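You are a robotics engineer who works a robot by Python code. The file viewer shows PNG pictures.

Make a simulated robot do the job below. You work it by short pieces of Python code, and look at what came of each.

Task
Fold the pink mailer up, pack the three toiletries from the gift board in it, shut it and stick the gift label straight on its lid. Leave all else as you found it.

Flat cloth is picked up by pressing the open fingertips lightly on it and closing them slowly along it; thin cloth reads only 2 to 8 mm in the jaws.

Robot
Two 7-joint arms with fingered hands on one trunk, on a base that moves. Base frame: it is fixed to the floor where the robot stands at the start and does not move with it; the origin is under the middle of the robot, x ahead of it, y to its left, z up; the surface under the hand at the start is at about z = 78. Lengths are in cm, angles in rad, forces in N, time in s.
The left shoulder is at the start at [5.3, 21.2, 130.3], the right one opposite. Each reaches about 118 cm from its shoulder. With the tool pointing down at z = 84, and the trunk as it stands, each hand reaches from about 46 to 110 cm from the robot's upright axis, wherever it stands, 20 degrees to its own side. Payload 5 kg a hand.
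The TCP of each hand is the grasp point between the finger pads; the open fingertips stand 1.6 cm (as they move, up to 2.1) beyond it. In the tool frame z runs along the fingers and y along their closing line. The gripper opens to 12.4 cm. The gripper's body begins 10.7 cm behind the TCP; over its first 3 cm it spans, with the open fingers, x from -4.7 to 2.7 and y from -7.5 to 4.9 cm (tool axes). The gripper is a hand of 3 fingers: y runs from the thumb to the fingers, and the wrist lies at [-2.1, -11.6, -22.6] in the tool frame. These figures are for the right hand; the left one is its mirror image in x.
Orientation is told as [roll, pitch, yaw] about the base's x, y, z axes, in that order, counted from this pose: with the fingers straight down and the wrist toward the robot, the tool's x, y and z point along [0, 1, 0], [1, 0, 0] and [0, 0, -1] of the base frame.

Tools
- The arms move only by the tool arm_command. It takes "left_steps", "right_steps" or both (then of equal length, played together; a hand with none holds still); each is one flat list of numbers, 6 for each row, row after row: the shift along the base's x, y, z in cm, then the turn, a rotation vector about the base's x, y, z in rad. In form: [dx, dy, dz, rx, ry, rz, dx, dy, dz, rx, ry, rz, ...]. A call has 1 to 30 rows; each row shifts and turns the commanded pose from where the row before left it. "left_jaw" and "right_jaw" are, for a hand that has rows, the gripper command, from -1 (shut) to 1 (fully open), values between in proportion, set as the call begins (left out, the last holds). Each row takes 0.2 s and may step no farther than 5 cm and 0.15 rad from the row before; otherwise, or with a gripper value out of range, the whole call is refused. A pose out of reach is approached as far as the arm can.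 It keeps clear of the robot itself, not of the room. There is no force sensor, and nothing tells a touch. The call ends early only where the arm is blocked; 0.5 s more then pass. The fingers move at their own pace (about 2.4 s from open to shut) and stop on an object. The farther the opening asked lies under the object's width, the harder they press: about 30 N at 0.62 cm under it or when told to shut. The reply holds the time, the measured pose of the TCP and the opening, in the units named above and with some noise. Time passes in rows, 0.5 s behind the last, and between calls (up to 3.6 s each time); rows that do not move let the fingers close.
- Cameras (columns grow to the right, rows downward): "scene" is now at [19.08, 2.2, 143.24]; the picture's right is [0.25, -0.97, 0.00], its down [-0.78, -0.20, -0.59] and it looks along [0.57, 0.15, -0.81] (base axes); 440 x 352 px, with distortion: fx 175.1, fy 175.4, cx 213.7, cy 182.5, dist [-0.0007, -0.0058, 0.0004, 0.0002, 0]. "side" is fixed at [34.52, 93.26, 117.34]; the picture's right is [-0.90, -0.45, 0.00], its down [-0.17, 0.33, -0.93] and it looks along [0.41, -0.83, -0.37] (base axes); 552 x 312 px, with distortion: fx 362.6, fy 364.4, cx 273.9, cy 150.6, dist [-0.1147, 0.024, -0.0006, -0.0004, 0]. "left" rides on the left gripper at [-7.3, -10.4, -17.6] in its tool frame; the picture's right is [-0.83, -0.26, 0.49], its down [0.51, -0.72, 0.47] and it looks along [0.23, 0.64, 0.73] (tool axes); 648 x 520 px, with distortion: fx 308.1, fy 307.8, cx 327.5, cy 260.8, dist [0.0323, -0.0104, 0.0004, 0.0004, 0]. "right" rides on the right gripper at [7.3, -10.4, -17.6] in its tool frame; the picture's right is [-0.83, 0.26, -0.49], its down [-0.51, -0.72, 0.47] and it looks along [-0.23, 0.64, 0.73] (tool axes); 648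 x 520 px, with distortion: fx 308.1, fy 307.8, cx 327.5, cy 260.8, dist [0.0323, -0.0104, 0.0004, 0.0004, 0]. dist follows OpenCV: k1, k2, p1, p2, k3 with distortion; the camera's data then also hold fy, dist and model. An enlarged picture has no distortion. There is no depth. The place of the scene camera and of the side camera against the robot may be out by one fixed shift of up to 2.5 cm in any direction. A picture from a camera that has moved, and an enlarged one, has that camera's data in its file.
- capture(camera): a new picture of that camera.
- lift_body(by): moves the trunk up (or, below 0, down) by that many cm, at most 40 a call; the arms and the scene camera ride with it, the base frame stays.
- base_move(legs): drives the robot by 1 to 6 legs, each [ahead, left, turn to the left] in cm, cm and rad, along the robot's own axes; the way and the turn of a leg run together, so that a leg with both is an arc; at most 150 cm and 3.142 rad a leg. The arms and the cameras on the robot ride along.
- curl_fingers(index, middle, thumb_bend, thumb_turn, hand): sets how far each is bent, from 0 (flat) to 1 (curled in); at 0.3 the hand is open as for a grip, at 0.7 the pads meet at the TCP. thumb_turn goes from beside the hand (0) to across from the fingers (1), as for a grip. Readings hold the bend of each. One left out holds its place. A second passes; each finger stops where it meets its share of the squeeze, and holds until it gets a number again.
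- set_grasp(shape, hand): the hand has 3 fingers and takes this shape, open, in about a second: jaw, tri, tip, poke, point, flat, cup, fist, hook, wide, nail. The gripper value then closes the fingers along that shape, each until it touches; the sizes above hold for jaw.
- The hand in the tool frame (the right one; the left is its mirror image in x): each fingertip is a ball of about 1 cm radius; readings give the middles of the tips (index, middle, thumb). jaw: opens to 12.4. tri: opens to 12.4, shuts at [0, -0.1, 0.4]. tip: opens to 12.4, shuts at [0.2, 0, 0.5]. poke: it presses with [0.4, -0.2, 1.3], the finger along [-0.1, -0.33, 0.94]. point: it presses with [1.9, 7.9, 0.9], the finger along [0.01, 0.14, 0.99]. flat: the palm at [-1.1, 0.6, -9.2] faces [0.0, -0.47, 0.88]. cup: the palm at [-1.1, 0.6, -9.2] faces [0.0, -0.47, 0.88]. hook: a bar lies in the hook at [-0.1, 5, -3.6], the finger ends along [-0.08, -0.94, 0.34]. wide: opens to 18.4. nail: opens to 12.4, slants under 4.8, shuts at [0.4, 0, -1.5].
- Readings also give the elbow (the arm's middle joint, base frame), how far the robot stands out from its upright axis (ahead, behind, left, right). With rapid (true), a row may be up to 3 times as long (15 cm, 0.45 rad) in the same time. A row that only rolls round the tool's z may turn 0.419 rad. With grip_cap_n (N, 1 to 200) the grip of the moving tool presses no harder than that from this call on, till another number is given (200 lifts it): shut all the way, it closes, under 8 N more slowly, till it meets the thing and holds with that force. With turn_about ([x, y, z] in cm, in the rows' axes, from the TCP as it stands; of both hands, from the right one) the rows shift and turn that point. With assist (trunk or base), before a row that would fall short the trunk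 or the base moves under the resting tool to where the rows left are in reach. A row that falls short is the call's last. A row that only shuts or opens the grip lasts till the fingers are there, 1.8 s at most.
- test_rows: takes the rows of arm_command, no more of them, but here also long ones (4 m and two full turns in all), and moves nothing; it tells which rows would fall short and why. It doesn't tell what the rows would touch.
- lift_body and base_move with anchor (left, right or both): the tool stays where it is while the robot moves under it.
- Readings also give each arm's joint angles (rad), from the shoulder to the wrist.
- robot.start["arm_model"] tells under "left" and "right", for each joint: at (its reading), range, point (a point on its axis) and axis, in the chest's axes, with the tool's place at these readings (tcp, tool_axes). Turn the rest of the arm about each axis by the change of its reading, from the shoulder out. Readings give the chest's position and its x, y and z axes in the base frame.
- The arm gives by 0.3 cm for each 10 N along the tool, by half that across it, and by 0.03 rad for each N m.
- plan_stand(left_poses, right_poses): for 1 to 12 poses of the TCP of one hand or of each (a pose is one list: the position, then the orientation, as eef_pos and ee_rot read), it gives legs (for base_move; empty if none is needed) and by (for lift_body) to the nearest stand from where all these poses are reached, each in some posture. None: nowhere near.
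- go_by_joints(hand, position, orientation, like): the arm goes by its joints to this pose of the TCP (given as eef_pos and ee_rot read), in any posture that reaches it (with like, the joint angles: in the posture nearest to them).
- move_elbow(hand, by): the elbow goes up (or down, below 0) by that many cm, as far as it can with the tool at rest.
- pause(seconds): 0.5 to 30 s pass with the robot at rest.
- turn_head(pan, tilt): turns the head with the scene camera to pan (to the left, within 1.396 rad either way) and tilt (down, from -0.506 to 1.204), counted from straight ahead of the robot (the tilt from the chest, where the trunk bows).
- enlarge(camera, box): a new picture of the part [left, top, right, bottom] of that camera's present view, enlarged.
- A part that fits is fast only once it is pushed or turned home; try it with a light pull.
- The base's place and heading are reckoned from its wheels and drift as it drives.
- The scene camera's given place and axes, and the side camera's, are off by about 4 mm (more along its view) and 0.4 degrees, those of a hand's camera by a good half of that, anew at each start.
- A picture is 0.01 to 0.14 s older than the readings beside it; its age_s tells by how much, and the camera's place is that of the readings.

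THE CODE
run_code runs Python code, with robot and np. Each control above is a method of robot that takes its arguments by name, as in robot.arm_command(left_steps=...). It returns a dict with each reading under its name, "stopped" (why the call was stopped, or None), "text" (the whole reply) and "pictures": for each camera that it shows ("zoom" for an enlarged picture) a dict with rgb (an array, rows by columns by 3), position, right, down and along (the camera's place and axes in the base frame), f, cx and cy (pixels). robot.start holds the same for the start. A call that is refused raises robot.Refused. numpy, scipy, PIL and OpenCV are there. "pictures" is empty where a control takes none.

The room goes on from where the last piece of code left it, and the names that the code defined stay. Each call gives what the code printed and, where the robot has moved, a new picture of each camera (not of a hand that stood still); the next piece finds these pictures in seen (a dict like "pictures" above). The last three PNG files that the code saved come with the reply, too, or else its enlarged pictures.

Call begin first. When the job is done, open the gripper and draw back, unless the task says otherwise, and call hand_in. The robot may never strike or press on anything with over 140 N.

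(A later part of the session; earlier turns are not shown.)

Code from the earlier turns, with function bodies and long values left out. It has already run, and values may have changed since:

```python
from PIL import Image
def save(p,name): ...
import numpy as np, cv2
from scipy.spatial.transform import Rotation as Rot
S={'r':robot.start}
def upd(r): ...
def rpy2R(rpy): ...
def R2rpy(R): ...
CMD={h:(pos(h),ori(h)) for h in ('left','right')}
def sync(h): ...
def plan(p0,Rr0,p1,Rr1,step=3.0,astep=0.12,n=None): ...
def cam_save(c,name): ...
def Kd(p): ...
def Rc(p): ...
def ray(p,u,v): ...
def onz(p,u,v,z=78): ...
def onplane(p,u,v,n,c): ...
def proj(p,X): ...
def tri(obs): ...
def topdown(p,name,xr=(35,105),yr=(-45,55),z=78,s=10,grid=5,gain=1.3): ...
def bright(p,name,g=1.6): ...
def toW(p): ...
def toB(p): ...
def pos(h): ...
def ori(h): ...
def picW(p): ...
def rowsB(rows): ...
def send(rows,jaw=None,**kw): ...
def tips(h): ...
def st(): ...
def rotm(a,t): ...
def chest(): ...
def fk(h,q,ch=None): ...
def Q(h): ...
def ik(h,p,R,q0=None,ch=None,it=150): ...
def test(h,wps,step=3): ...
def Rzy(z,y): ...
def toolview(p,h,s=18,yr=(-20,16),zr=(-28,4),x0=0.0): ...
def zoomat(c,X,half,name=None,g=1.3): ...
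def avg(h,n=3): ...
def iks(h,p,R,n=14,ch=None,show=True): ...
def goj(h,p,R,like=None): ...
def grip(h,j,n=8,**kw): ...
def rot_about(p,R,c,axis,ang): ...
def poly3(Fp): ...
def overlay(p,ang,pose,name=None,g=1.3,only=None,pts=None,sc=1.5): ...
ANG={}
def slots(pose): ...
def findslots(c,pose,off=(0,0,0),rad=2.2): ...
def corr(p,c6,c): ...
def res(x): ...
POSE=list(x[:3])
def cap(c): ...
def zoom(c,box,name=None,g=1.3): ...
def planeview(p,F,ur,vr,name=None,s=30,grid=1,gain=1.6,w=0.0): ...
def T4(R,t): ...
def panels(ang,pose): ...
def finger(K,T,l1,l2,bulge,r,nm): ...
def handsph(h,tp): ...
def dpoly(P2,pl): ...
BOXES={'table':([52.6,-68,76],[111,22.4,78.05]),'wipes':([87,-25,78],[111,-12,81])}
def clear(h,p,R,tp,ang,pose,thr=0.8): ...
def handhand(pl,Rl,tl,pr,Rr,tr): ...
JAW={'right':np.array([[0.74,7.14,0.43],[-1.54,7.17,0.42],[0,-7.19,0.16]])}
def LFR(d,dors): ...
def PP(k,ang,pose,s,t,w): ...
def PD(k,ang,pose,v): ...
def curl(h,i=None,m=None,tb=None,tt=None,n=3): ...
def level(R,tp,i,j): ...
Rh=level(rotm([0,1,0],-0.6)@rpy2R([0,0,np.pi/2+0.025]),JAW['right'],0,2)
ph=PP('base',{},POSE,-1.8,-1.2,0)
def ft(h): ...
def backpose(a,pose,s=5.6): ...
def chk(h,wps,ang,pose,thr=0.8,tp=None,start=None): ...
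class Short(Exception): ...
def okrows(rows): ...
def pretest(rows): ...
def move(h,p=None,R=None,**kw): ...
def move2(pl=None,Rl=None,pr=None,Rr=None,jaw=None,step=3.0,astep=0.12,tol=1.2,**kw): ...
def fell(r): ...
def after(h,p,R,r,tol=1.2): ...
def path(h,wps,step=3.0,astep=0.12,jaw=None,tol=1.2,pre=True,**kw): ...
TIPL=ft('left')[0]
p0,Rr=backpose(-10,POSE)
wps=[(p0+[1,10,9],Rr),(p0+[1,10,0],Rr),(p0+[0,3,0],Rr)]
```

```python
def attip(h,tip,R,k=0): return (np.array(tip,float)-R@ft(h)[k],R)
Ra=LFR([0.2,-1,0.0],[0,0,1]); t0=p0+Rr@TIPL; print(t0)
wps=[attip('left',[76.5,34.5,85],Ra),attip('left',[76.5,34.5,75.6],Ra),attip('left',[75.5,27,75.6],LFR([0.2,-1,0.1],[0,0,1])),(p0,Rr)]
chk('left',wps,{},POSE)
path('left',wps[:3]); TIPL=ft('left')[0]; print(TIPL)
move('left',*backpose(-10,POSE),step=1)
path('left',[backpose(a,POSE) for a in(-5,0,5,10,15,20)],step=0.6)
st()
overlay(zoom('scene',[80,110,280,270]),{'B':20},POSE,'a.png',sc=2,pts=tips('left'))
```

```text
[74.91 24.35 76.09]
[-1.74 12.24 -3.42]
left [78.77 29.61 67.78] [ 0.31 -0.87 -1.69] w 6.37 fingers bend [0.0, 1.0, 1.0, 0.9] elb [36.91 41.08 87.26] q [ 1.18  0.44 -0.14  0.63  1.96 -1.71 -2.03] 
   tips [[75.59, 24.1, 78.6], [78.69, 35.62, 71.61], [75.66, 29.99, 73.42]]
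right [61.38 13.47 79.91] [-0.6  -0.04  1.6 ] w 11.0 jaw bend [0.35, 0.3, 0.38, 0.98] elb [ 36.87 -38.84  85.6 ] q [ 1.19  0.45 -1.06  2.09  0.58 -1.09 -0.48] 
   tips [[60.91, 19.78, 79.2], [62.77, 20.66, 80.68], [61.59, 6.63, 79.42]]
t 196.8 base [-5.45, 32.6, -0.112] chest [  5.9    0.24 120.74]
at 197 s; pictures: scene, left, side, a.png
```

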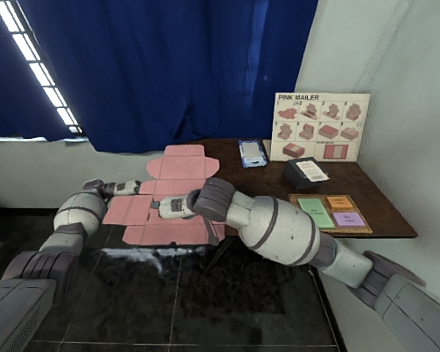

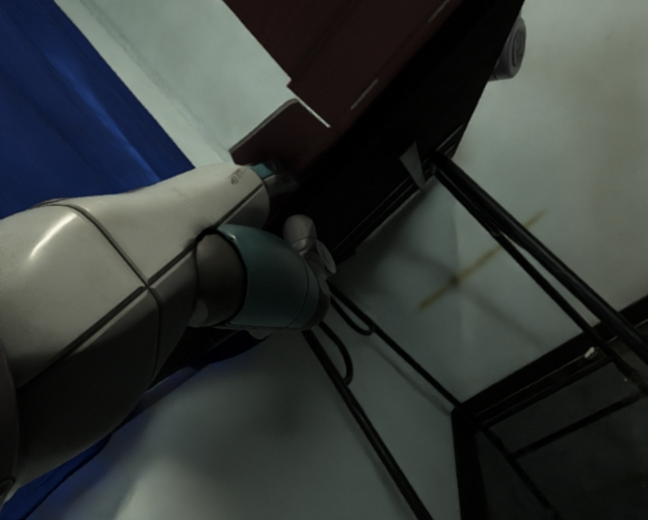

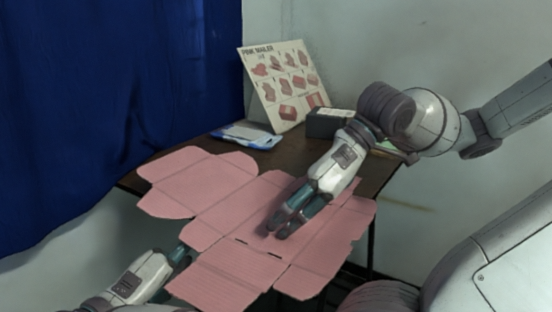

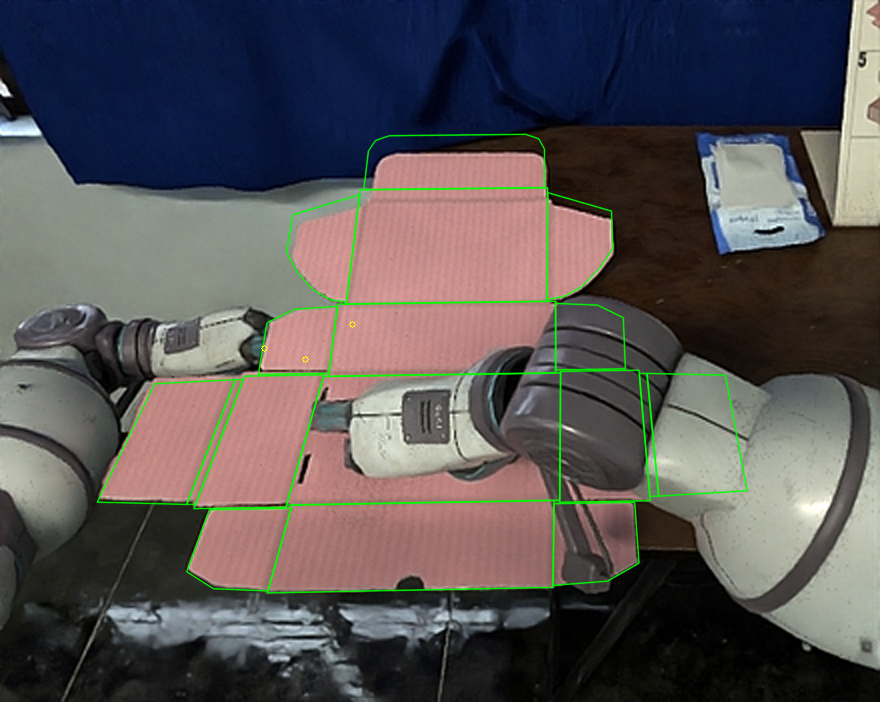

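```python
def armsph():
    C=[];Rr=[]
    for h in('left','right'):
        nm,c,r=handsph(h,ft(h)); C+=list(c@ori(h).T+pos(h)); Rr+=list(r+0.4)
        _,_,pts,_=fk(h,Q(h)); e,w,sh=pts[3],pts[5],pts[1]
        for t,rad in zip(np.linspace(0,1,10),[7,6,6.5,7.5,9.5,10,9.5,7.5,6,6.3]): C.append(e+(w-e)*t); Rr.append(rad)
        for t in np.linspace(0,1,9): C.append(sh+(e-sh)*t); Rr.append(7.5)
    return np.array(C),np.array(Rr)
def pinkmask(p):
    im=cv2.GaussianBlur(np.asarray(p['rgb']).astype(np.float32),(0,0),0.8); r,g,b=im[...,0],im[...,1],im[...,2]
    return (r>1.24*g)&(b>0.93*g)&(r>1.13*b)&(r>42)
def prep(p):
    m=pinkmask(p); ig=np.zeros(m.shape,np.uint8); C,Rr=armsph(); d=(C-p['position'])@p['along']
    q=dict(p); 
    for c,r,dd in zip(C,Rr,d):
        if dd<3: continue
        u=proj(q,c)
        if abs(u).max()<5000: cv2.circle(ig,(int(u[0]),int(u[1])),int(p['f']*r/dd*1.05),1,-1)
    return p,m,(ig>0)&~m
def rmask(p,ang,pose,ss=1):
    H,W_=p['rgb'].shape[:2]; im=np.zeros((H,W_),np.uint8)
    for k,Fp in panels(ang,pose).items():
        uv=proj(p,poly3(Fp))
        if (uv<-5000).any(): continue
        cv2.fillPoly(im,[np.round(uv*16).astype(np.int32)],255,cv2.LINE_8,4)
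    return im>0
def fit(pics,ang,pose,keys,fp=False,step=4.0,verbose=True):
    D=[prep(p) for p in pics]; ang=dict(ang); pose=list(pose)
    def cost(a,po):
        c=0
        for p,m,ig in D:
            r=rmask(p,a,po); sc=(np.linalg.norm(p['position']-[po[0],po[1],80])/p['f'])**2; c+=((m&~r).sum()+0.8*(r&~m&~ig).sum())*sc
        return c
    best=cost(ang,pose); s=step
    dirs=[{k:1} for k in keys]+[{a:1,b:-m} for a,b,m in(('B','L',1),('B','L',1.5),('L','T',1),('L','T',2.5),('Sl','Pl',1),('Sl','Pl',2),('Sr','Pr',1),('Sr','Pr',2)) if a in keys and b in keys]
    while s>0.4:
        imp=False
        for d in dirs+([0,1,2] if fp else []):
            for sg in(1,-1):
                while True:
                    a=dict(ang);po=list(pose)
                    if isinstance(d,dict):
                        for k,v in d.items(): a[k]=a.get(k,0)+sg*s*v
                    else: po[d]+=sg*s*(0.08 if d<2 else 0.005)
                    c=cost(a,po)
                    if c<best-1e-6: best,ang,pose,imp=c,a,po,True
                    else: break
        if not imp: s/=2
    if verbose: print({k:round(v,1) for k,v in ang.items()},np.round(pose,3).tolist(),'cost',round(best,1))
    return ang,pose
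SB=[80,90,290,258]; DB=[110,60,420,312]
def look(ang,keys,fp=False,cams=('scene','side'),step=4.0):
    global ANG,POSE
    pics=[zoom(c,SB if c=='scene' else DB) if c in('scene','side') else cap(c) for c in cams]
    ANG,POSE=fit(pics,ang,POSE,keys,fp,step)
    for p,n in zip(pics,'abc'): overlay(p,ANG,POSE,n+'.png',sc=1.8 if p['rgb'].shape[1]<600 else 1.4)
    return pics
path('left',[backpose(a,POSE) for a in range(25,91,5)],step=0.8)
look({'B':90},['B','L','T','Bl'],True)
path('left',[backpose(a,POSE) for a in range(85,44,-5)],step=0.8)
look({'B':70},['B','L','T','Bl'],True);
```

```text
{'B': 73.0, 'L': 1.5, 'T': 1.0, 'Bl': 4.0} [62.761, 14.679, 0.098] cost 55.4
{'B': 44.0, 'T': -1.0, 'Bl': 2.0, 'L': -3.0} [62.441, 14.839, 0.118] cost 40.4
at 211 s; pictures: scene, left, side, a.png, b.png
```

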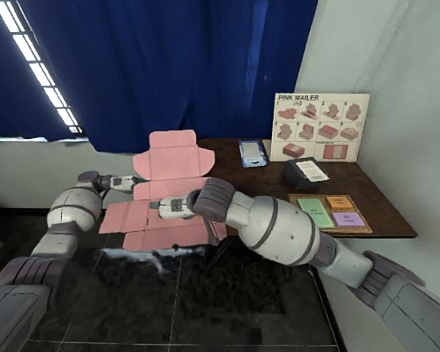

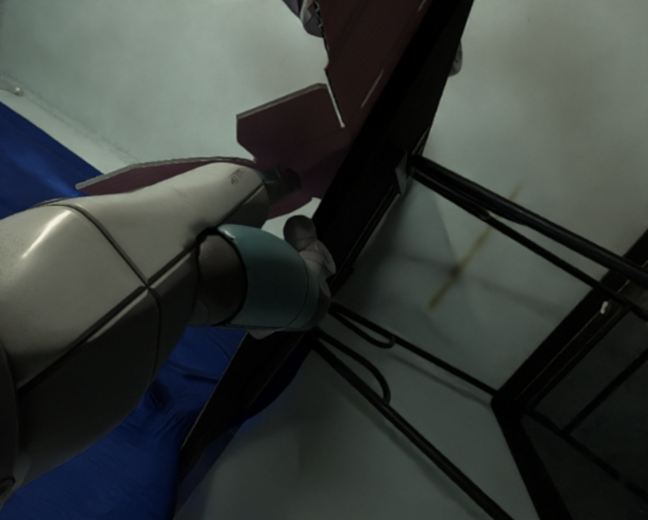

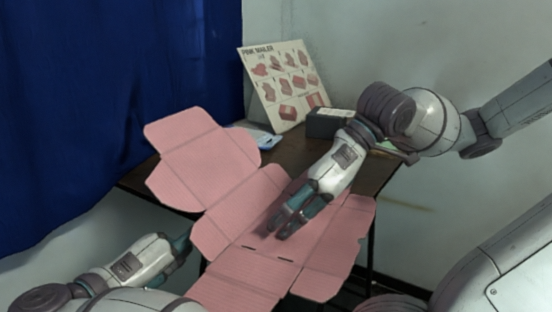

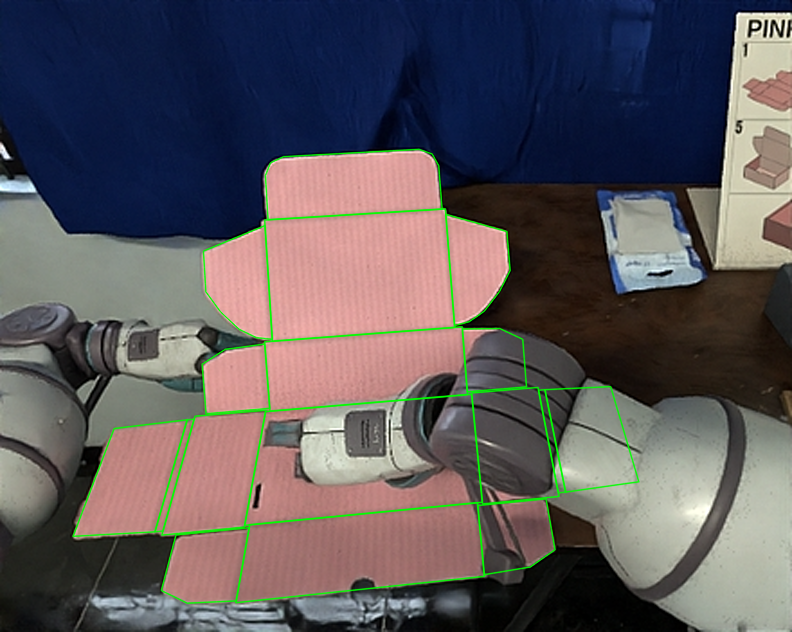

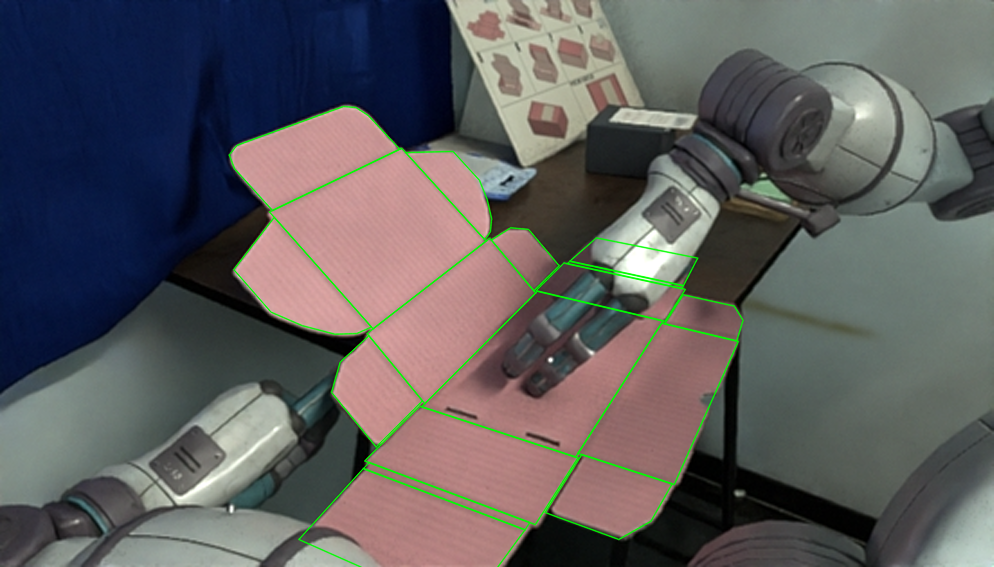

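```python
path('left',[backpose(a,POSE) for a in range(40,14,-5)],step=0.8)
upd(robot.pause(seconds=1))
look({'B':30},['B','L','T','Bl'],True); st()
```

```text
{'B': 44.5, 'T': -1.5, 'Bl': 2.0, 'L': -3.8} [62.481, 14.839, 0.118] cost 40.0
left [75.82 31.32 67.21] [ 0.24 -0.89 -1.52] w 6.21 fingers bend [0.0, 1.0, 1.0, 0.9] elb [30.28 43.15 84.18] q [ 1.01  0.48 -0.09  0.86  2.03 -1.58 -1.92] 
   tips [[73.77, 25.77, 78.14], [75.23, 37.36, 70.96], [72.93, 31.46, 72.98]]
right [61.47 13.34 80.02] [-0.6  -0.04  1.59] w 10.91 jaw bend [0.35, 0.3, 0.38, 0.98] elb [ 36.67 -38.98  85.68] q [ 1.19  0.45 -1.06  2.09  0.58 -1.09 -0.48] 
   tips [[61.06, 19.66, 79.33], [62.89, 20.52, 80.78], [61.63, 6.64, 79.52]]
t 216.9 base [-5.45, 32.6, -0.112] chest [  5.91   0.03 120.8 ]
at 218 s; pictures: scene, left, side, a.png, b.png
```

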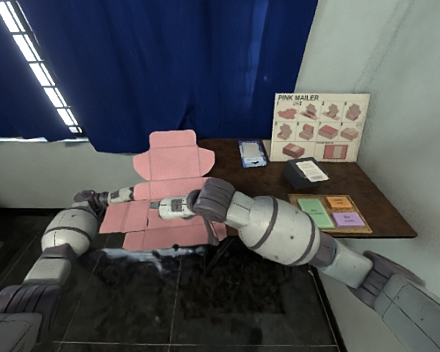

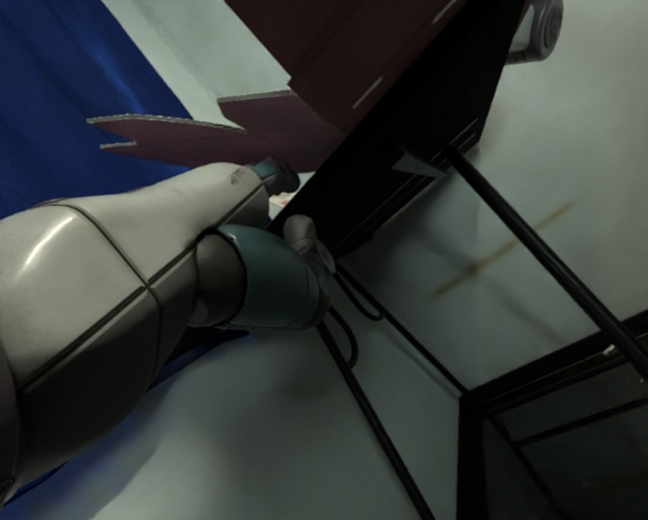

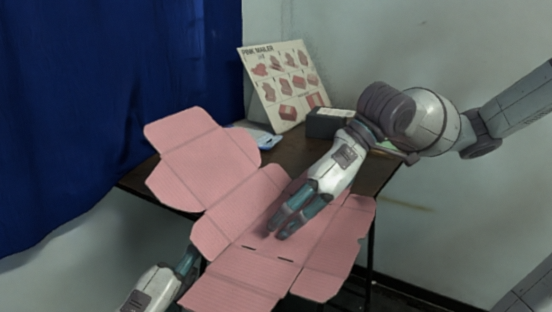

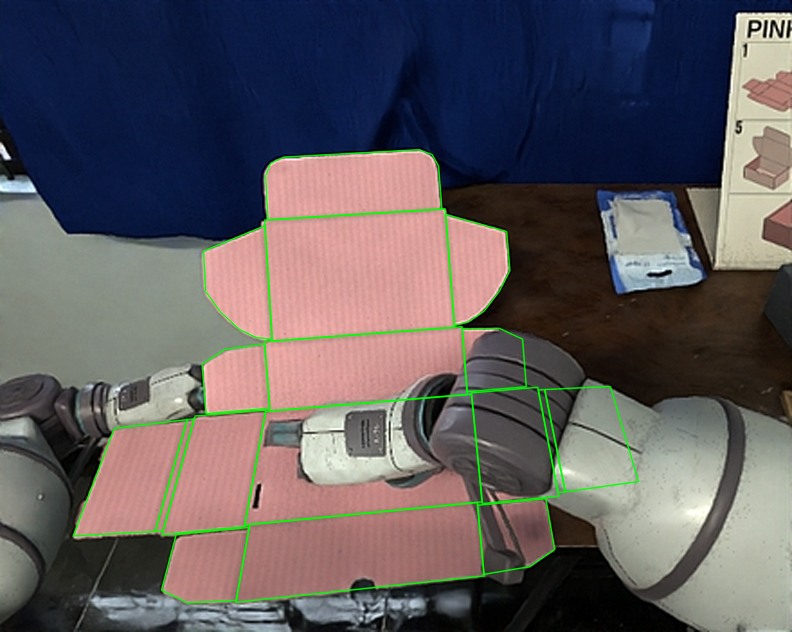

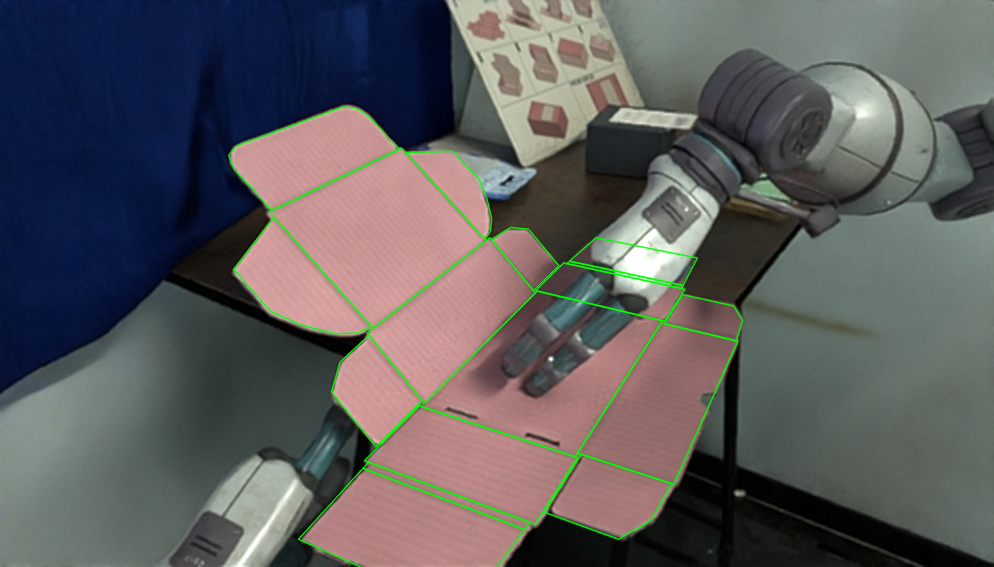

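```python
def rep(h):
    print('  e',pos(h)-CMD[h][0],'rot',Rot.from_matrix(ori(h)@CMD[h][1].T).as_rotvec().round(3).tolist(),'tipz',tips(h)[:,2],ft(h).tolist(),'chest',round(S['r']['chest position'][2],2))
rep('right')
for dz in (0.1,0.4,0.8,1.5):
    try: move('right',ph+[0,0,dz],Rh)
    except Short: pass
    print(dz); rep('right')
zoom('right',[200,180,420,500],'a.png',1.6)
```

```text
e [-0.    0.08  0.54] rot [-0.004, -0.0, 0.002] tipz [79.33 80.78 79.52] [[0.76, 6.29, 0.63], [-1.56, 7.17, 0.5], [0.12, -6.72, 0.19]] chest 120.8
0.1
  e [0.05 0.17 0.18] rot [-0.004, 0.001, 0.003] tipz [79.28 80.77 79.42] [[0.9, 6.2, 0.58], [-1.56, 7.17, 0.5], [0.21, -6.76, 0.23]] chest 120.8
0.4
  e [ 0.13  0.12 -0.08] rot [-0.009, 0.002, 0.001] tipz [79.29 80.77 79.51] [[0.93, 6.42, 0.57], [-1.56, 7.17, 0.5], [0.31, -6.83, 0.14]] chest 120.84
0.8
  e [ 0.13  0.26 -0.04] rot [-0.004, 0.003, 0.002] tipz [79.87 81.24 79.93] [[0.89, 7.02, 0.49], [-1.56, 7.17, 0.5], [0.24, -7.07, 0.16]] chest 120.85
1.5
  e [ 0.    0.21 -0.06] rot [-0.004, 0.003, 0.002] tipz [80.55 81.92 80.7 ] [[0.89, 7.02, 0.49], [-1.56, 7.17, 0.5], [0.05, -7.13, 0.18]] chest 120.85
at 223 s; pictures: scene, right, side, a.png
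```

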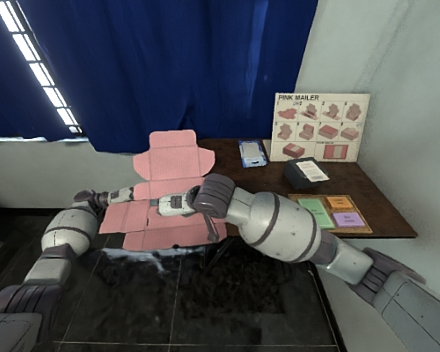

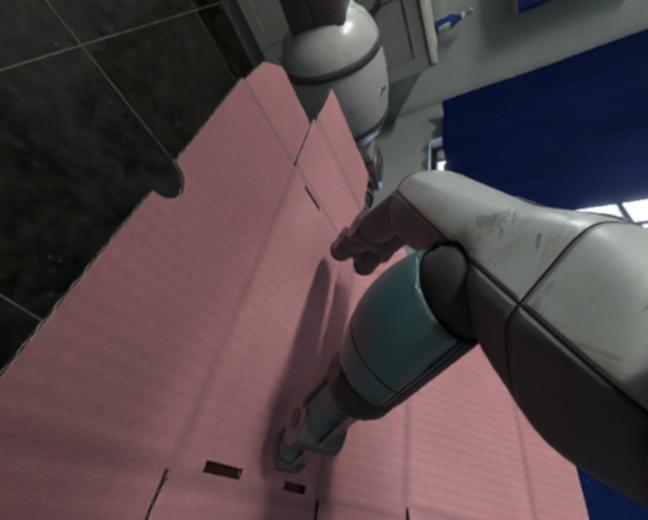

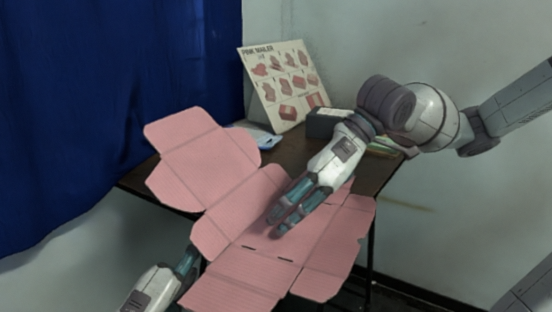

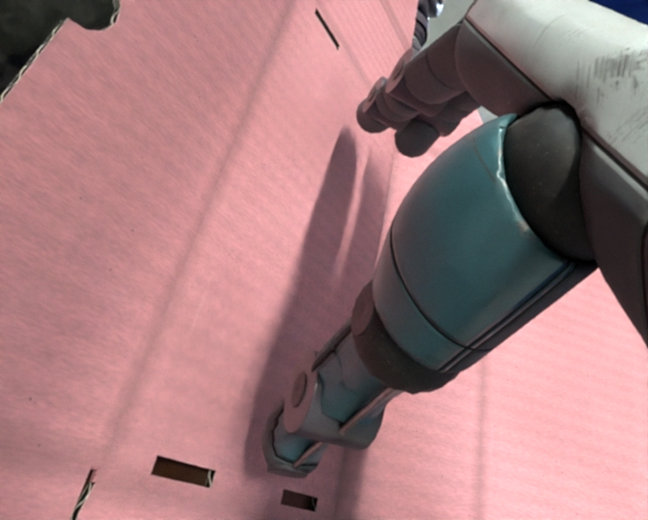

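```python
def hold(h,tilt,u,v,pose,yawoff=np.pi/2,press=0.5,z0=79.5):
    R=rotm([0,0,1],pose[2])@rotm([0,1,0],tilt)@rpy2R([0,0,yawoff]); R=level(R,JAW[h],0,2); th=JAW[h]@R.T
    p=PP('base',{},pose,u,v,0); p[2]=z0-th[:,2].min(); return p,R
def press(h,p,R,want=0.45,start=0.8,lim=1.6):
    move(h,p+[0,0,start],R); e0=pos(h)[2]-CMD[h][0][2]; dz=0.1
    while dz>-lim:
        move(h,p+[0,0,dz],R,pre=False); e=pos(h)[2]-CMD[h][0][2]-e0
        if e>want-0.1: break
        dz-=0.25
    print('pressed dz',round(dz,2),'e',round(e,2),'tipz',tips(h)[:,2])
ph,Rh=hold('right',-0.8,-2.8,-1.3,POSE)
def backpose2(a,pose,t=3.0,off=0):
    an={'B':a}; tip=PP('B',an,pose,9.3,t,-1.1-off)
    d=PD('B',an,pose,[0.0,-1,0.3]); roll=np.interp(a,[0,120],[0,70]); dors=PD('B',{'B':roll},pose,[0,0,1])
    return attip('left',tip,LFR(d,dors))
for a in(44,70,90,110,120,128): print(a,clear('left',*backpose2(a,POSE),ft('left'),{'B':a},POSE),'|',clear('right',ph,Rh,JAW['right'],{'B':a,'L':7},POSE))
wps=[backpose(30,POSE),backpose2(40,POSE,9,0.5),backpose2(42,POSE,3,0.5)]
chk('left',wps,ANG,POSE); test('left',wps+[backpose2(a,POSE) for a in(70,90,110,128)])
move('right',ph+[0,0,2],Rh); press('right',ph,Rh)
```

```text
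44 idx_tip/L 0.0; idx_dist/L 0.1; idx_prox/L 0.4; | idx_tip/base 0.2; thb_tip/base 0.2; idx_tip/table 0.5; thb_tip/table 0.5; idx_dist/base 0.8;
70 idx_tip/L -0.0; idx_dist/L 0.1; idx_prox/L 0.5; | idx_tip/base 0.2; thb_tip/base 0.2; idx_tip/table 0.5; thb_tip/table 0.5; idx_dist/base 0.8;
90 idx_tip/L 0.0; idx_dist/L 0.1; idx_prox/L 0.6; | idx_tip/base 0.2; thb_tip/base 0.2; idx_tip/table 0.5; thb_tip/table 0.5; idx_dist/base 0.8;
110 idx_tip/L 0.0; idx_dist/L 0.1; idx_prox/L 0.7; | idx_tip/base 0.2; thb_tip/base 0.2; idx_tip/table 0.5; thb_tip/table 0.5; idx_dist/base 0.8;
120 idx_tip/L -0.0; idx_dist/L 0.2; idx_prox/L 0.8; | idx_tip/base 0.2; thb_tip/base 0.2; idx_tip/table 0.5; thb_tip/table 0.5; idx_dist/base 0.8;
128 idx_tip/L 0.0; idx_dist/L 0.2; | idx_tip/base 0.2; thb_tip/base 0.2; idx_tip/table 0.5; thb_tip/table 0.5; idx_dist/base 0.8;
 seg 2 [('idx_tip/L', 0.8)]
7 every row is in reach
left fingertips at the last pose, as now bent (base frame): [[60.0, 43.2, 86.2], [68.6, 53.5, 89.1], [64.9, 49.2, 85.7]]
err right [0.04 0.21 0.49]
pressed dz -0.9 e 0.51 tipz [79.18 80.68 79.3 ]
at 228 s; pictures: scene, right, side
```

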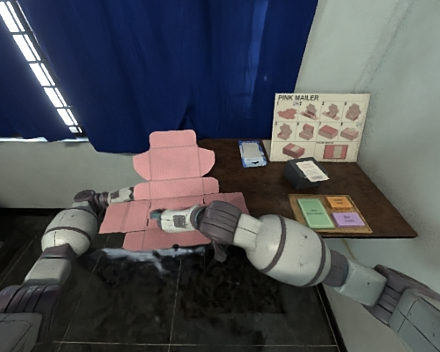

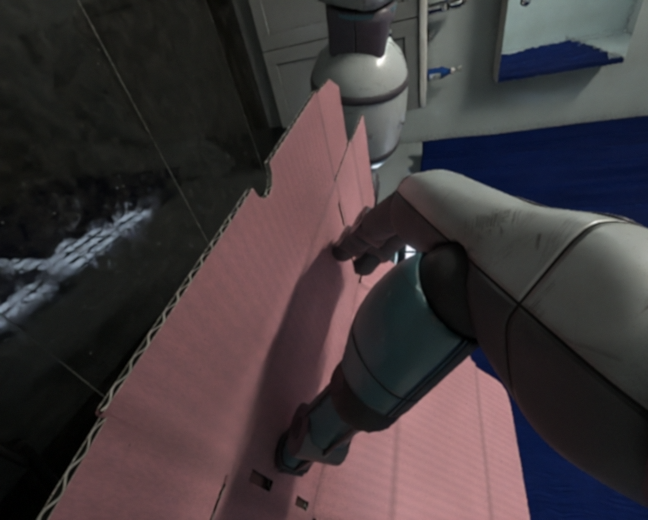

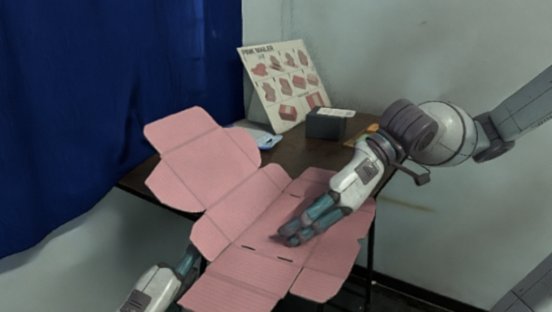

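```python
path('left',wps,step=1.5)
path('left',[backpose2(a,POSE) for a in range(48,113,8)],step=1.5)
look({'B':110,'L':6},['B','L','T','Bl'],True)
a1=overlay(zoom('side',DB),ANG,POSE,None,sc=1.8)
path('left',[backpose2(a,POSE) for a in range(104,69,-8)],step=1.5)
look({'B':85},['B','L','T','Bl'],True); Image.fromarray(a1).save('c.png'); rep('right')
```

```text
{'B': 110.0, 'L': 0.5, 'Bl': 1.0, 'T': 2.2} [62.481, 14.839, 0.138] cost 48.4
{'B': 81.0, 'L': -4.0, 'T': 8.5, 'Bl': -2.5} [62.481, 14.759, 0.138] cost 63.5
  e [0.   0.27 0.81] rot [0.007, -0.007, -0.001] tipz [79.28 81.06 79.38] [[0.72, 6.2, 0.62], [-1.56, 7.17, 0.5], [-0.07, -6.8, 0.25]] chest 120.69
at 241 s; pictures: scene, right, left, side, a.png, b.png, c.png
```

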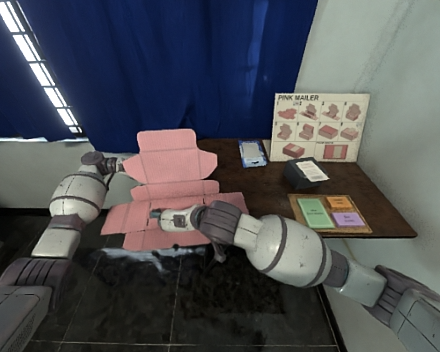

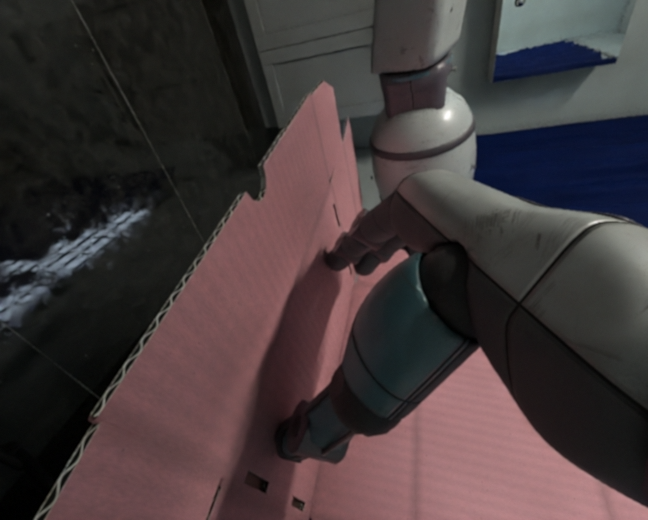

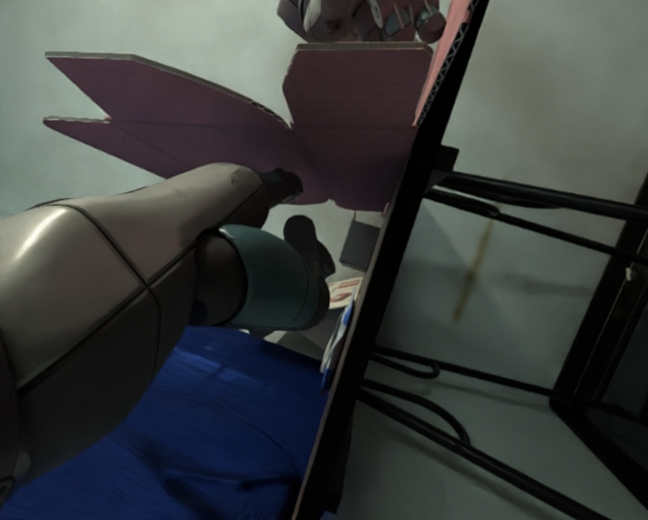

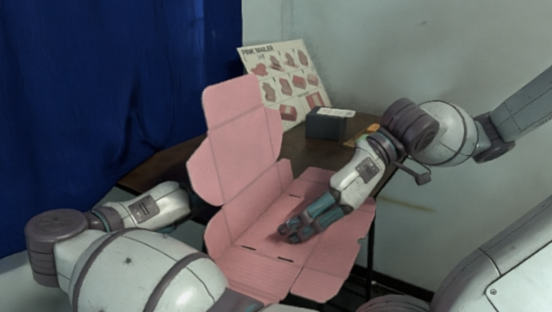

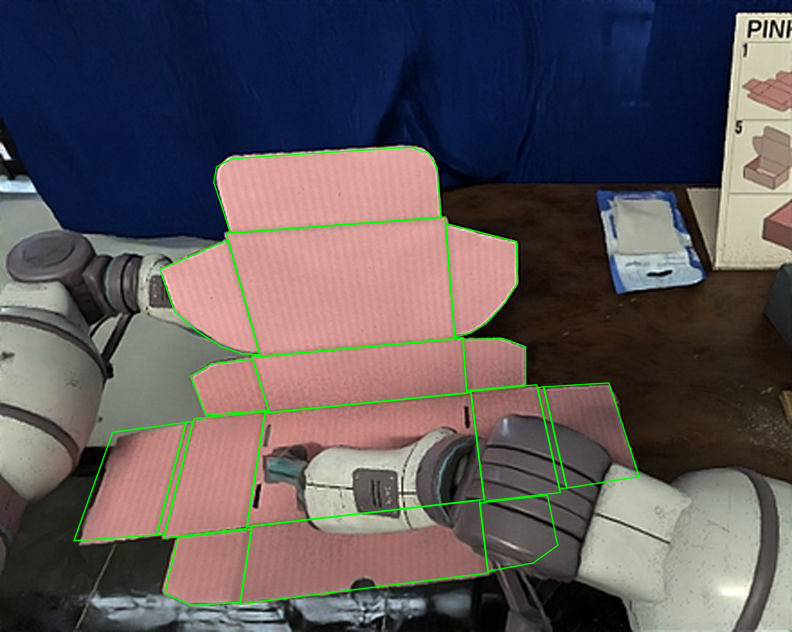

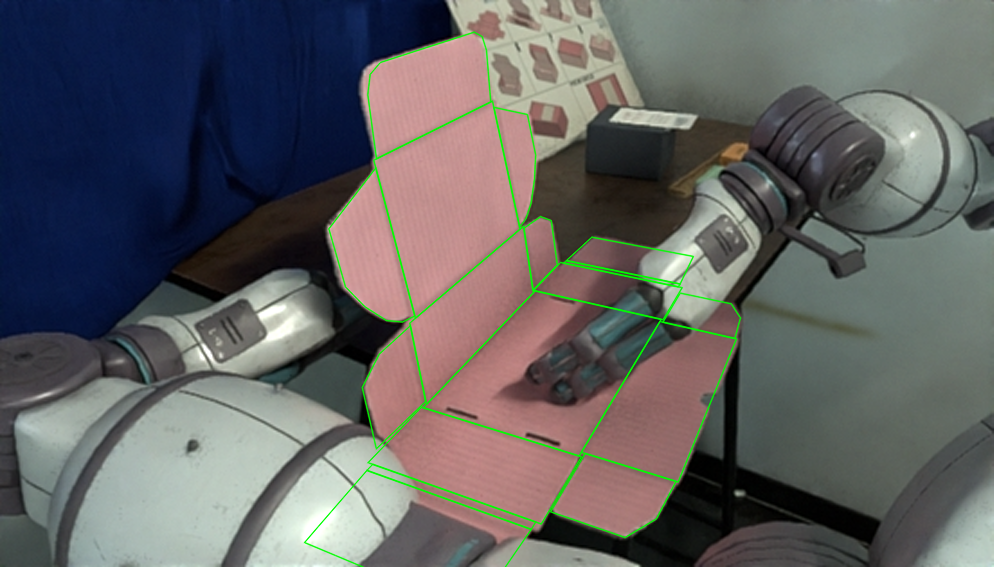

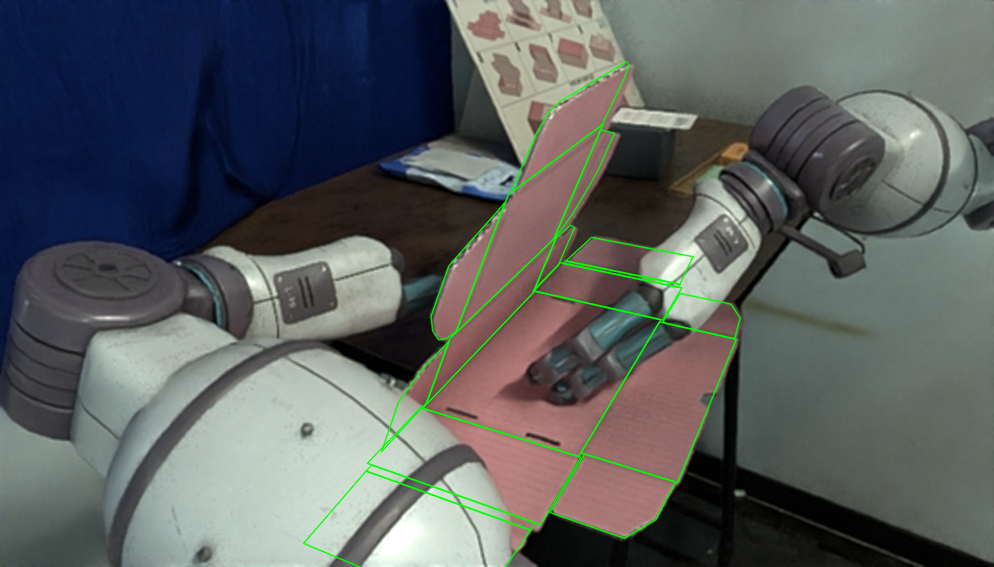

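```python
path('left',[backpose2(a,POSE) for a in list(range(80,121,8))+[124.5]],step=1.5)
look({'B':122,'L':3},['B','L'],True)
path('left',[backpose2(a,POSE) for a in range(116,75,-8)],step=1.5)
look({'B':88},['B','L'],True,cams=('scene','side','left'));
```

```text
{'B': 116.5, 'L': 13.5} [62.481, 14.759, 0.138] cost 54.1
{'B': 89.5, 'L': 4.2} [62.321, 14.759, 0.128] cost 236.1
at 250 s; pictures: scene, left, side, a.png, b.png, c.png
```

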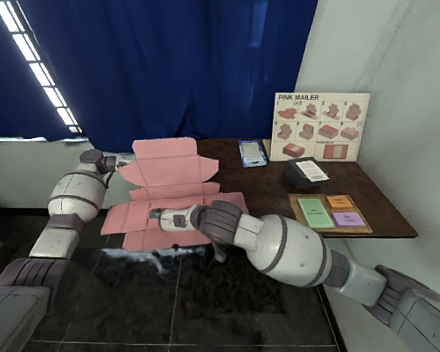

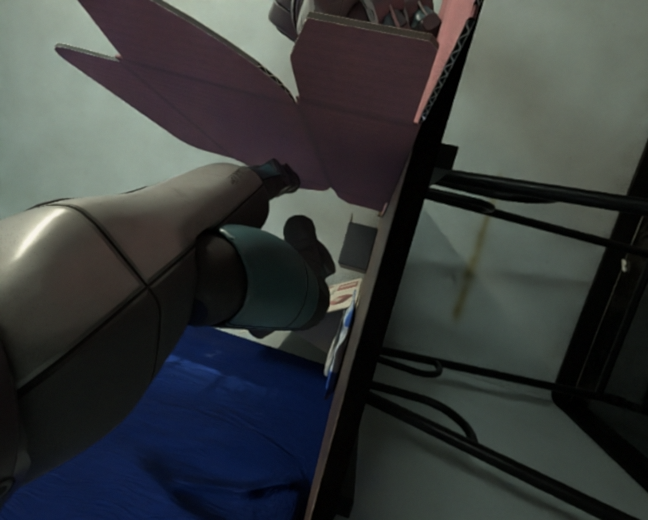

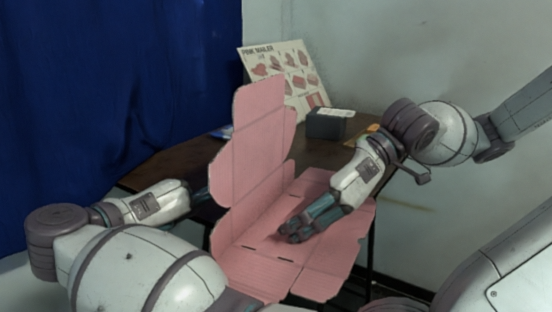

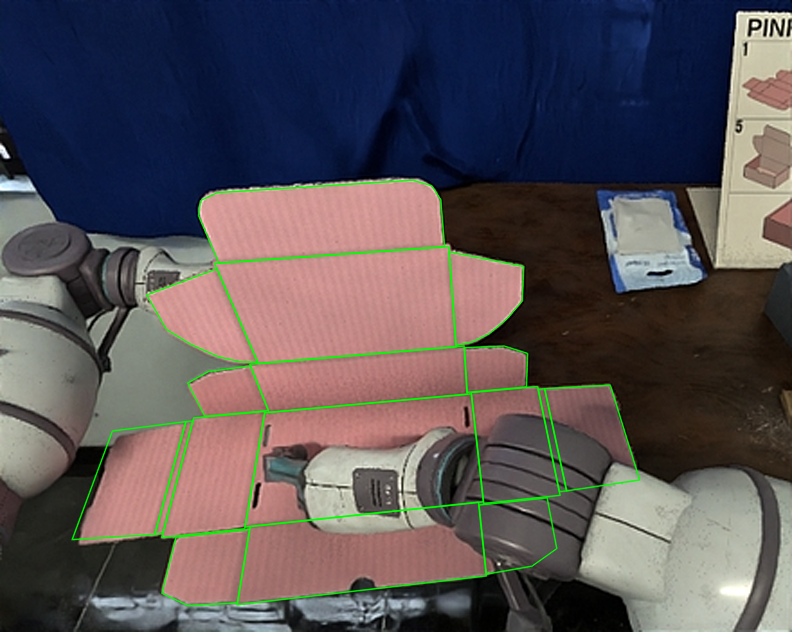

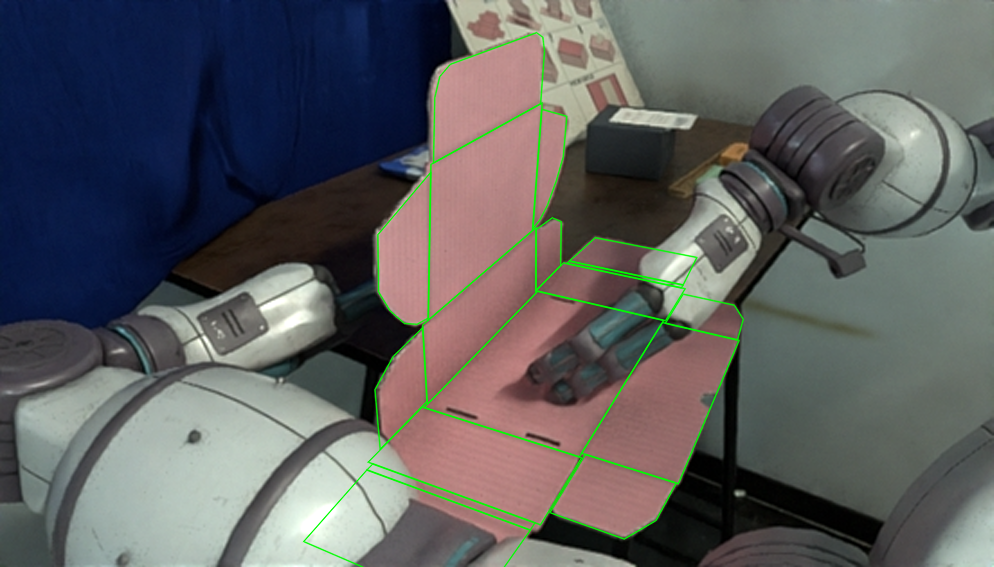

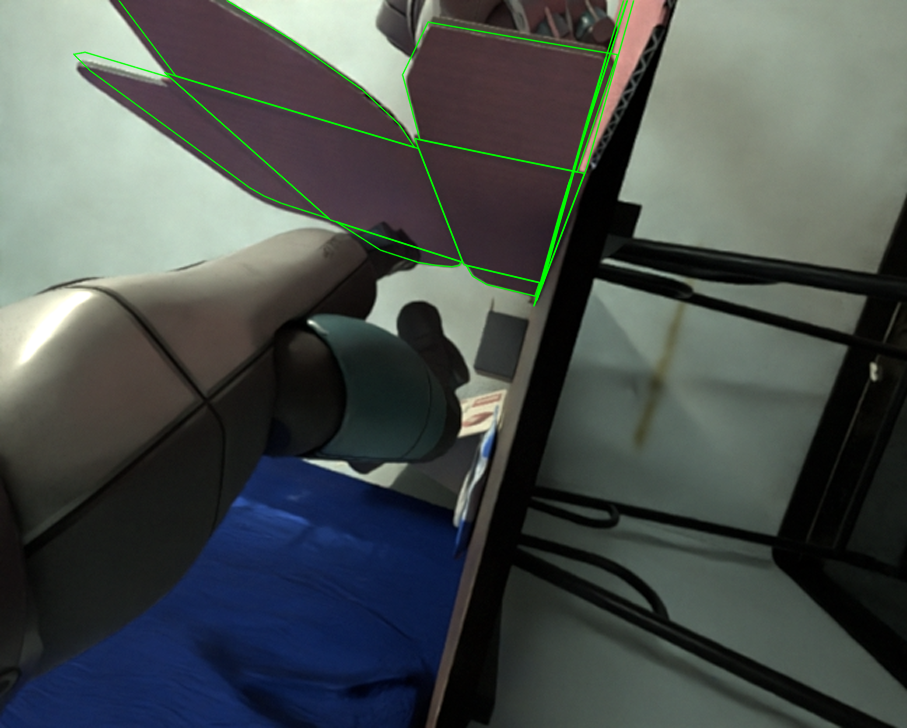

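```python
ANG={'B':90.5,'L':2.5}; POSE=[62.45,14.78,0.132]
ph,Rh=hold('right',-0.24,2.3,-1.3,POSE)
def frontpose(a,pose,s=5.7,v=3.0,off=0):
    an={'F':a}; tip=PP('F',an,pose,s,-v,-1.1-off)
    el=np.radians(np.interp(a,[0,30,90,125],[12,12,-10,-25])); d=rotm([0,0,1],pose[2])@np.array([0.6*np.cos(el),-0.8*np.cos(el),np.sin(el)])
    return attip('left',tip,LFR(d,[0,0,1]))
for a in(-10,0,20,44,70,90,110,124): print(a,clear('left',*frontpose(a,POSE),ft('left'),{**ANG,'F':max(a,0)},POSE),'|',clear('right',ph,Rh,JAW['right'],{**ANG,'F':max(a,0)},POSE),handhand(*frontpose(a,POSE),ft('left'),ph,Rh,JAW['right']))
pl,Rl=CMD['left']; pf,Rf=frontpose(-12,POSE)
Rm=LFR([0.45,-0.9,-0.25],[0,0,1])
wpl=[(pl+[3,10,3],Rl),attip('left',[76,38,92],LFR([0.1,-1,-0.2],[-0.5,0,1])),attip('left',[60,36,92],Rm),attip('left',[44,24,90],Rm),attip('left',[44,22,76],LFR([0.7,-0.72,0.1],[0,0,1])),(pf,Rf)]
chk('left',wpl,ANG,POSE); test('left',wpl+[frontpose(a,POSE) for a in(0,44,90,124)])
wpr=[(CMD['right'][0]+[0,0,2.5],CMD['right'][1]),(ph+[0,0,1.5],Rh)]; chk('right',wpr,ANG,POSE);test('right',wpr)
```

```text
-10  | idx_tip/base 0.2; thb_tip/base 0.2; idx_tip/table 0.5; thb_tip/table 0.5; mid_tip/base 0.8; ('idx_tip', 'idx_dist', np.float64(12.3))
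0 idx_tip/F -0.0; idx_dist/F 0.0; idx_prox/F 0.5; | idx_tip/base 0.2; thb_tip/base 0.2; idx_tip/table 0.5; thb_tip/table 0.5; mid_tip/base 0.8; ('idx_tip', 'idx_dist', np.float64(12.2))
20 idx_tip/F -0.0; idx_dist/F 0.2; | idx_tip/base 0.2; thb_tip/base 0.2; idx_tip/table 0.5; thb_tip/table 0.5; mid_tip/base 0.8; ('idx_tip', 'idx_prox', np.float64(11.5))
44 idx_tip/F -0.0; idx_dist/F 0.3; | idx_tip/base 0.2; thb_tip/base 0.2; idx_tip/table 0.5; thb_tip/table 0.5; mid_tip/base 0.8; ('idx_tip', 'idx_prox', np.float64(10.0))
70 idx_tip/F -0.0; idx_dist/F 0.4; | idx_tip/base 0.2; thb_tip/base 0.2; idx_tip/table 0.5; thb_tip/table 0.5; mid_tip/base 0.8; ('idx_tip', 'idx_prox', np.float64(7.6))
90 idx_tip/F -0.0; idx_dist/F 0.4; | idx_tip/base 0.2; thb_tip/base 0.2; idx_tip/table 0.5; thb_tip/table 0.5; mid_tip/base 0.8; ('idx_tip', 'idx_prox', np.float64(5.6))
110 idx_tip/F 0.0; idx_dist/F 0.5; | idx_tip/base 0.2; thb_tip/base 0.2; idx_tip/table 0.5; thb_tip/table 0.5; mid_tip/base 0.8; ('idx_tip', 'idx_prox', np.float64(3.7))
124 idx_tip/F -0.0; idx_dist/F 0.6; | idx_tip/base 0.2; thb_tip/base 0.2; idx_tip/table 0.5; thb_tip/table 0.5; mid_tip/base 0.8; ('idx_tip', 'idx_prox', np.float64(2.5))
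19 every row is in reach
left fingertips at the last pose, as now bent (base frame): [[53.9, 43.1, 83.5], [48.0, 55.5, 83.9], [49.0, 49.1, 82.9]]
 seg 0 [('idx_tip/base', 0.4), ('idx_tip/table', 0.6), ('thb_tip/base', 0.7)]
3 every row is in reach
right fingertips at the last pose, as now bent (base frame): [[59.9, 45.3, 80.8], [62.2, 46.4, 81.5], [61.0, 32.4, 81.0]]
at 252 s; pictures: scene, side
```

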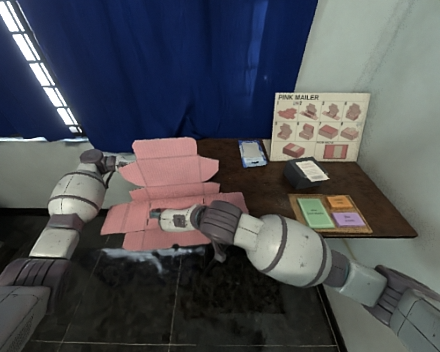

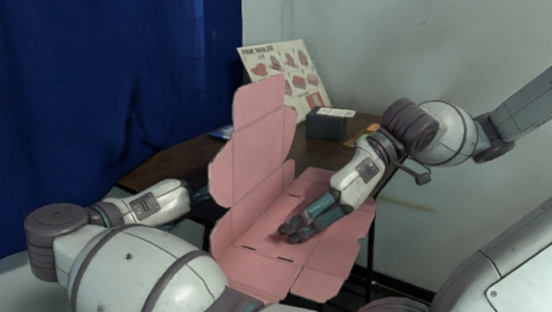

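```python
BOXES.update({'card':([91,-66,78],[111,-25,105]),'disp':([70,-44,78],[84,-31,86.5]),'board':([54,-53,78],[72,-28,81.5]),'wall':([-100,-100,0],[200,-68.5,300]),'curtain':([112,-100,60],[200,200,300])})
def clear(h,p,R,tp,ang,pose,thr=0.8,q=None):
    nm,c,r=handsph(h,tp); X=c@R.T+p; out={}
    if q is not None:
        _,_,pts,_=fk(h,q); e,w=pts[3],pts[5]; ts=np.linspace(0,1,10)[:-1]
        X=np.r_[X,e+(w-e)*ts[:,None]]; r=np.r_[r,[7,6,6.5,7,9,9.3,9,7,5.5]]; nm=nm+['elbow']+['forearm']*8
    for k,(F,pl) in panels(ang,pose).items():
        L=(X-F[:3,3])@F[:3,:3]; d=np.hypot(dpoly(L[:,:2],pl),L[:,2])-r-0.1
        for i in np.where(d<thr)[0]: out[(nm[i],k)]=min(out.get((nm[i],k),9),d[i])
    for k,(lo,hi) in BOXES.items():
        d=np.linalg.norm(np.maximum(np.maximum(np.array(lo)-X,X-np.array(hi)),0),axis=1)-r
        for i in np.where(d<thr+np.array([2.0 if n in('elbow','forearm') else 0 for n in nm]))[0]: out[(nm[i],k)]=min(out.get((nm[i],k),9),d[i])
    return ' '.join('%s/%s %.1f;'%(a,b,v) for (a,b),v in sorted(out.items(),key=lambda kv:kv[1]))
def chk(h,wps,ang,pose,thr=0.8,tp=None,start=None,other=True):
    p0,Rr0=start or CMD[h]; q=Q(h); tp=ft(h) if tp is None else tp; bad=[]
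    o='left' if h=='right' else 'right'; n2,c2,r2=handsph(o,ft(o)); X2=c2@ori(o).T+pos(o); n1,c1,r1=handsph(h,tp)
    for j,(p,R) in enumerate(wps):
        p=np.array(p,float); rv=Rot.from_matrix(R@Rr0.T).as_rotvec(); n=max(2,int(np.linalg.norm(p-p0)/1.2),int(np.linalg.norm(rv)/0.08)); worst={}
        an=ang[j] if isinstance(ang,list) else ang
        for t in np.linspace(0,1,n+1)[1:]:
            pp,RR=p0+(p-p0)*t,Rot.from_rotvec(rv*t).as_matrix()@Rr0; q,e=ik(h,pp,RR,q,it=25)
            s=clear(h,pp,RR,tp,an,pose,thr,q)
            for it in s.split(';'):
                if it.strip(): k,v=it.split(); worst[k]=min(worst.get(k,9),float(v))
            if other:
                D=np.linalg.norm((c1@RR.T+pp)[:,None]-X2[None],axis=-1)-r1[:,None]-r2[None]
                if D.min()<thr+1: i,k=np.unravel_index(D.argmin(),D.shape); kk=n1[i]+'/other_'+n2[k]; worst[kk]=min(worst.get(kk,9),round(float(D.min()),1))
        if worst: print(' seg',j,sorted(worst.items(),key=lambda kv:kv[1])[:8]); bad.append(min(worst.values()))
        p0,Rr0=p,R
    return min(bad) if bad else 9
m=chk('left',wpl,ANG,POSE)
if m>0.3:
    path('left',wpl[:4]); path('right',wpr,step=1.5); press('right',ph,Rh,want=0.35); path('left',wpl[4:],step=2)
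    look(ANG,['B','L'],True); st()
```

```text
pressed dz -0.65 e 0.25 tipz [79.04 79.52 79.21]
{'B': 89.5, 'L': 4.5} [62.45, 14.78, 0.137] cost 54.1
left [47.73 20.85 64.59] [-0.   -0.9  -0.79] w 6.25 fingers bend [0.0, 1.0, 1.0, 0.9] elb [-11.1   33.2   77.22] q [ 0.04  0.24  0.23  1.91  1.93 -0.93 -1.67] 
   tips [[50.13, 16.11, 75.8], [44.53, 26.12, 68.17], [45.84, 20.12, 70.72]]
right [65.02 14.02 79.69] [-0.24 -0.02  1.7 ] w 11.07 jaw bend [0.34, 0.3, 0.38, 1.0] elb [ 42.95 -35.86  90.68] q [ 1.37  0.39 -1.04  1.8   1.13 -1.19 -0.65] 
   tips [[63.52, 20.4, 79.17], [65.69, 21.35, 79.74], [65.92, 7.13, 79.31]]
t 269.3 base [-5.45, 32.6, -0.112] chest [  5.85   0.12 120.64]
at 270 s; pictures: scene, right, left, side, a.png, b.png
```

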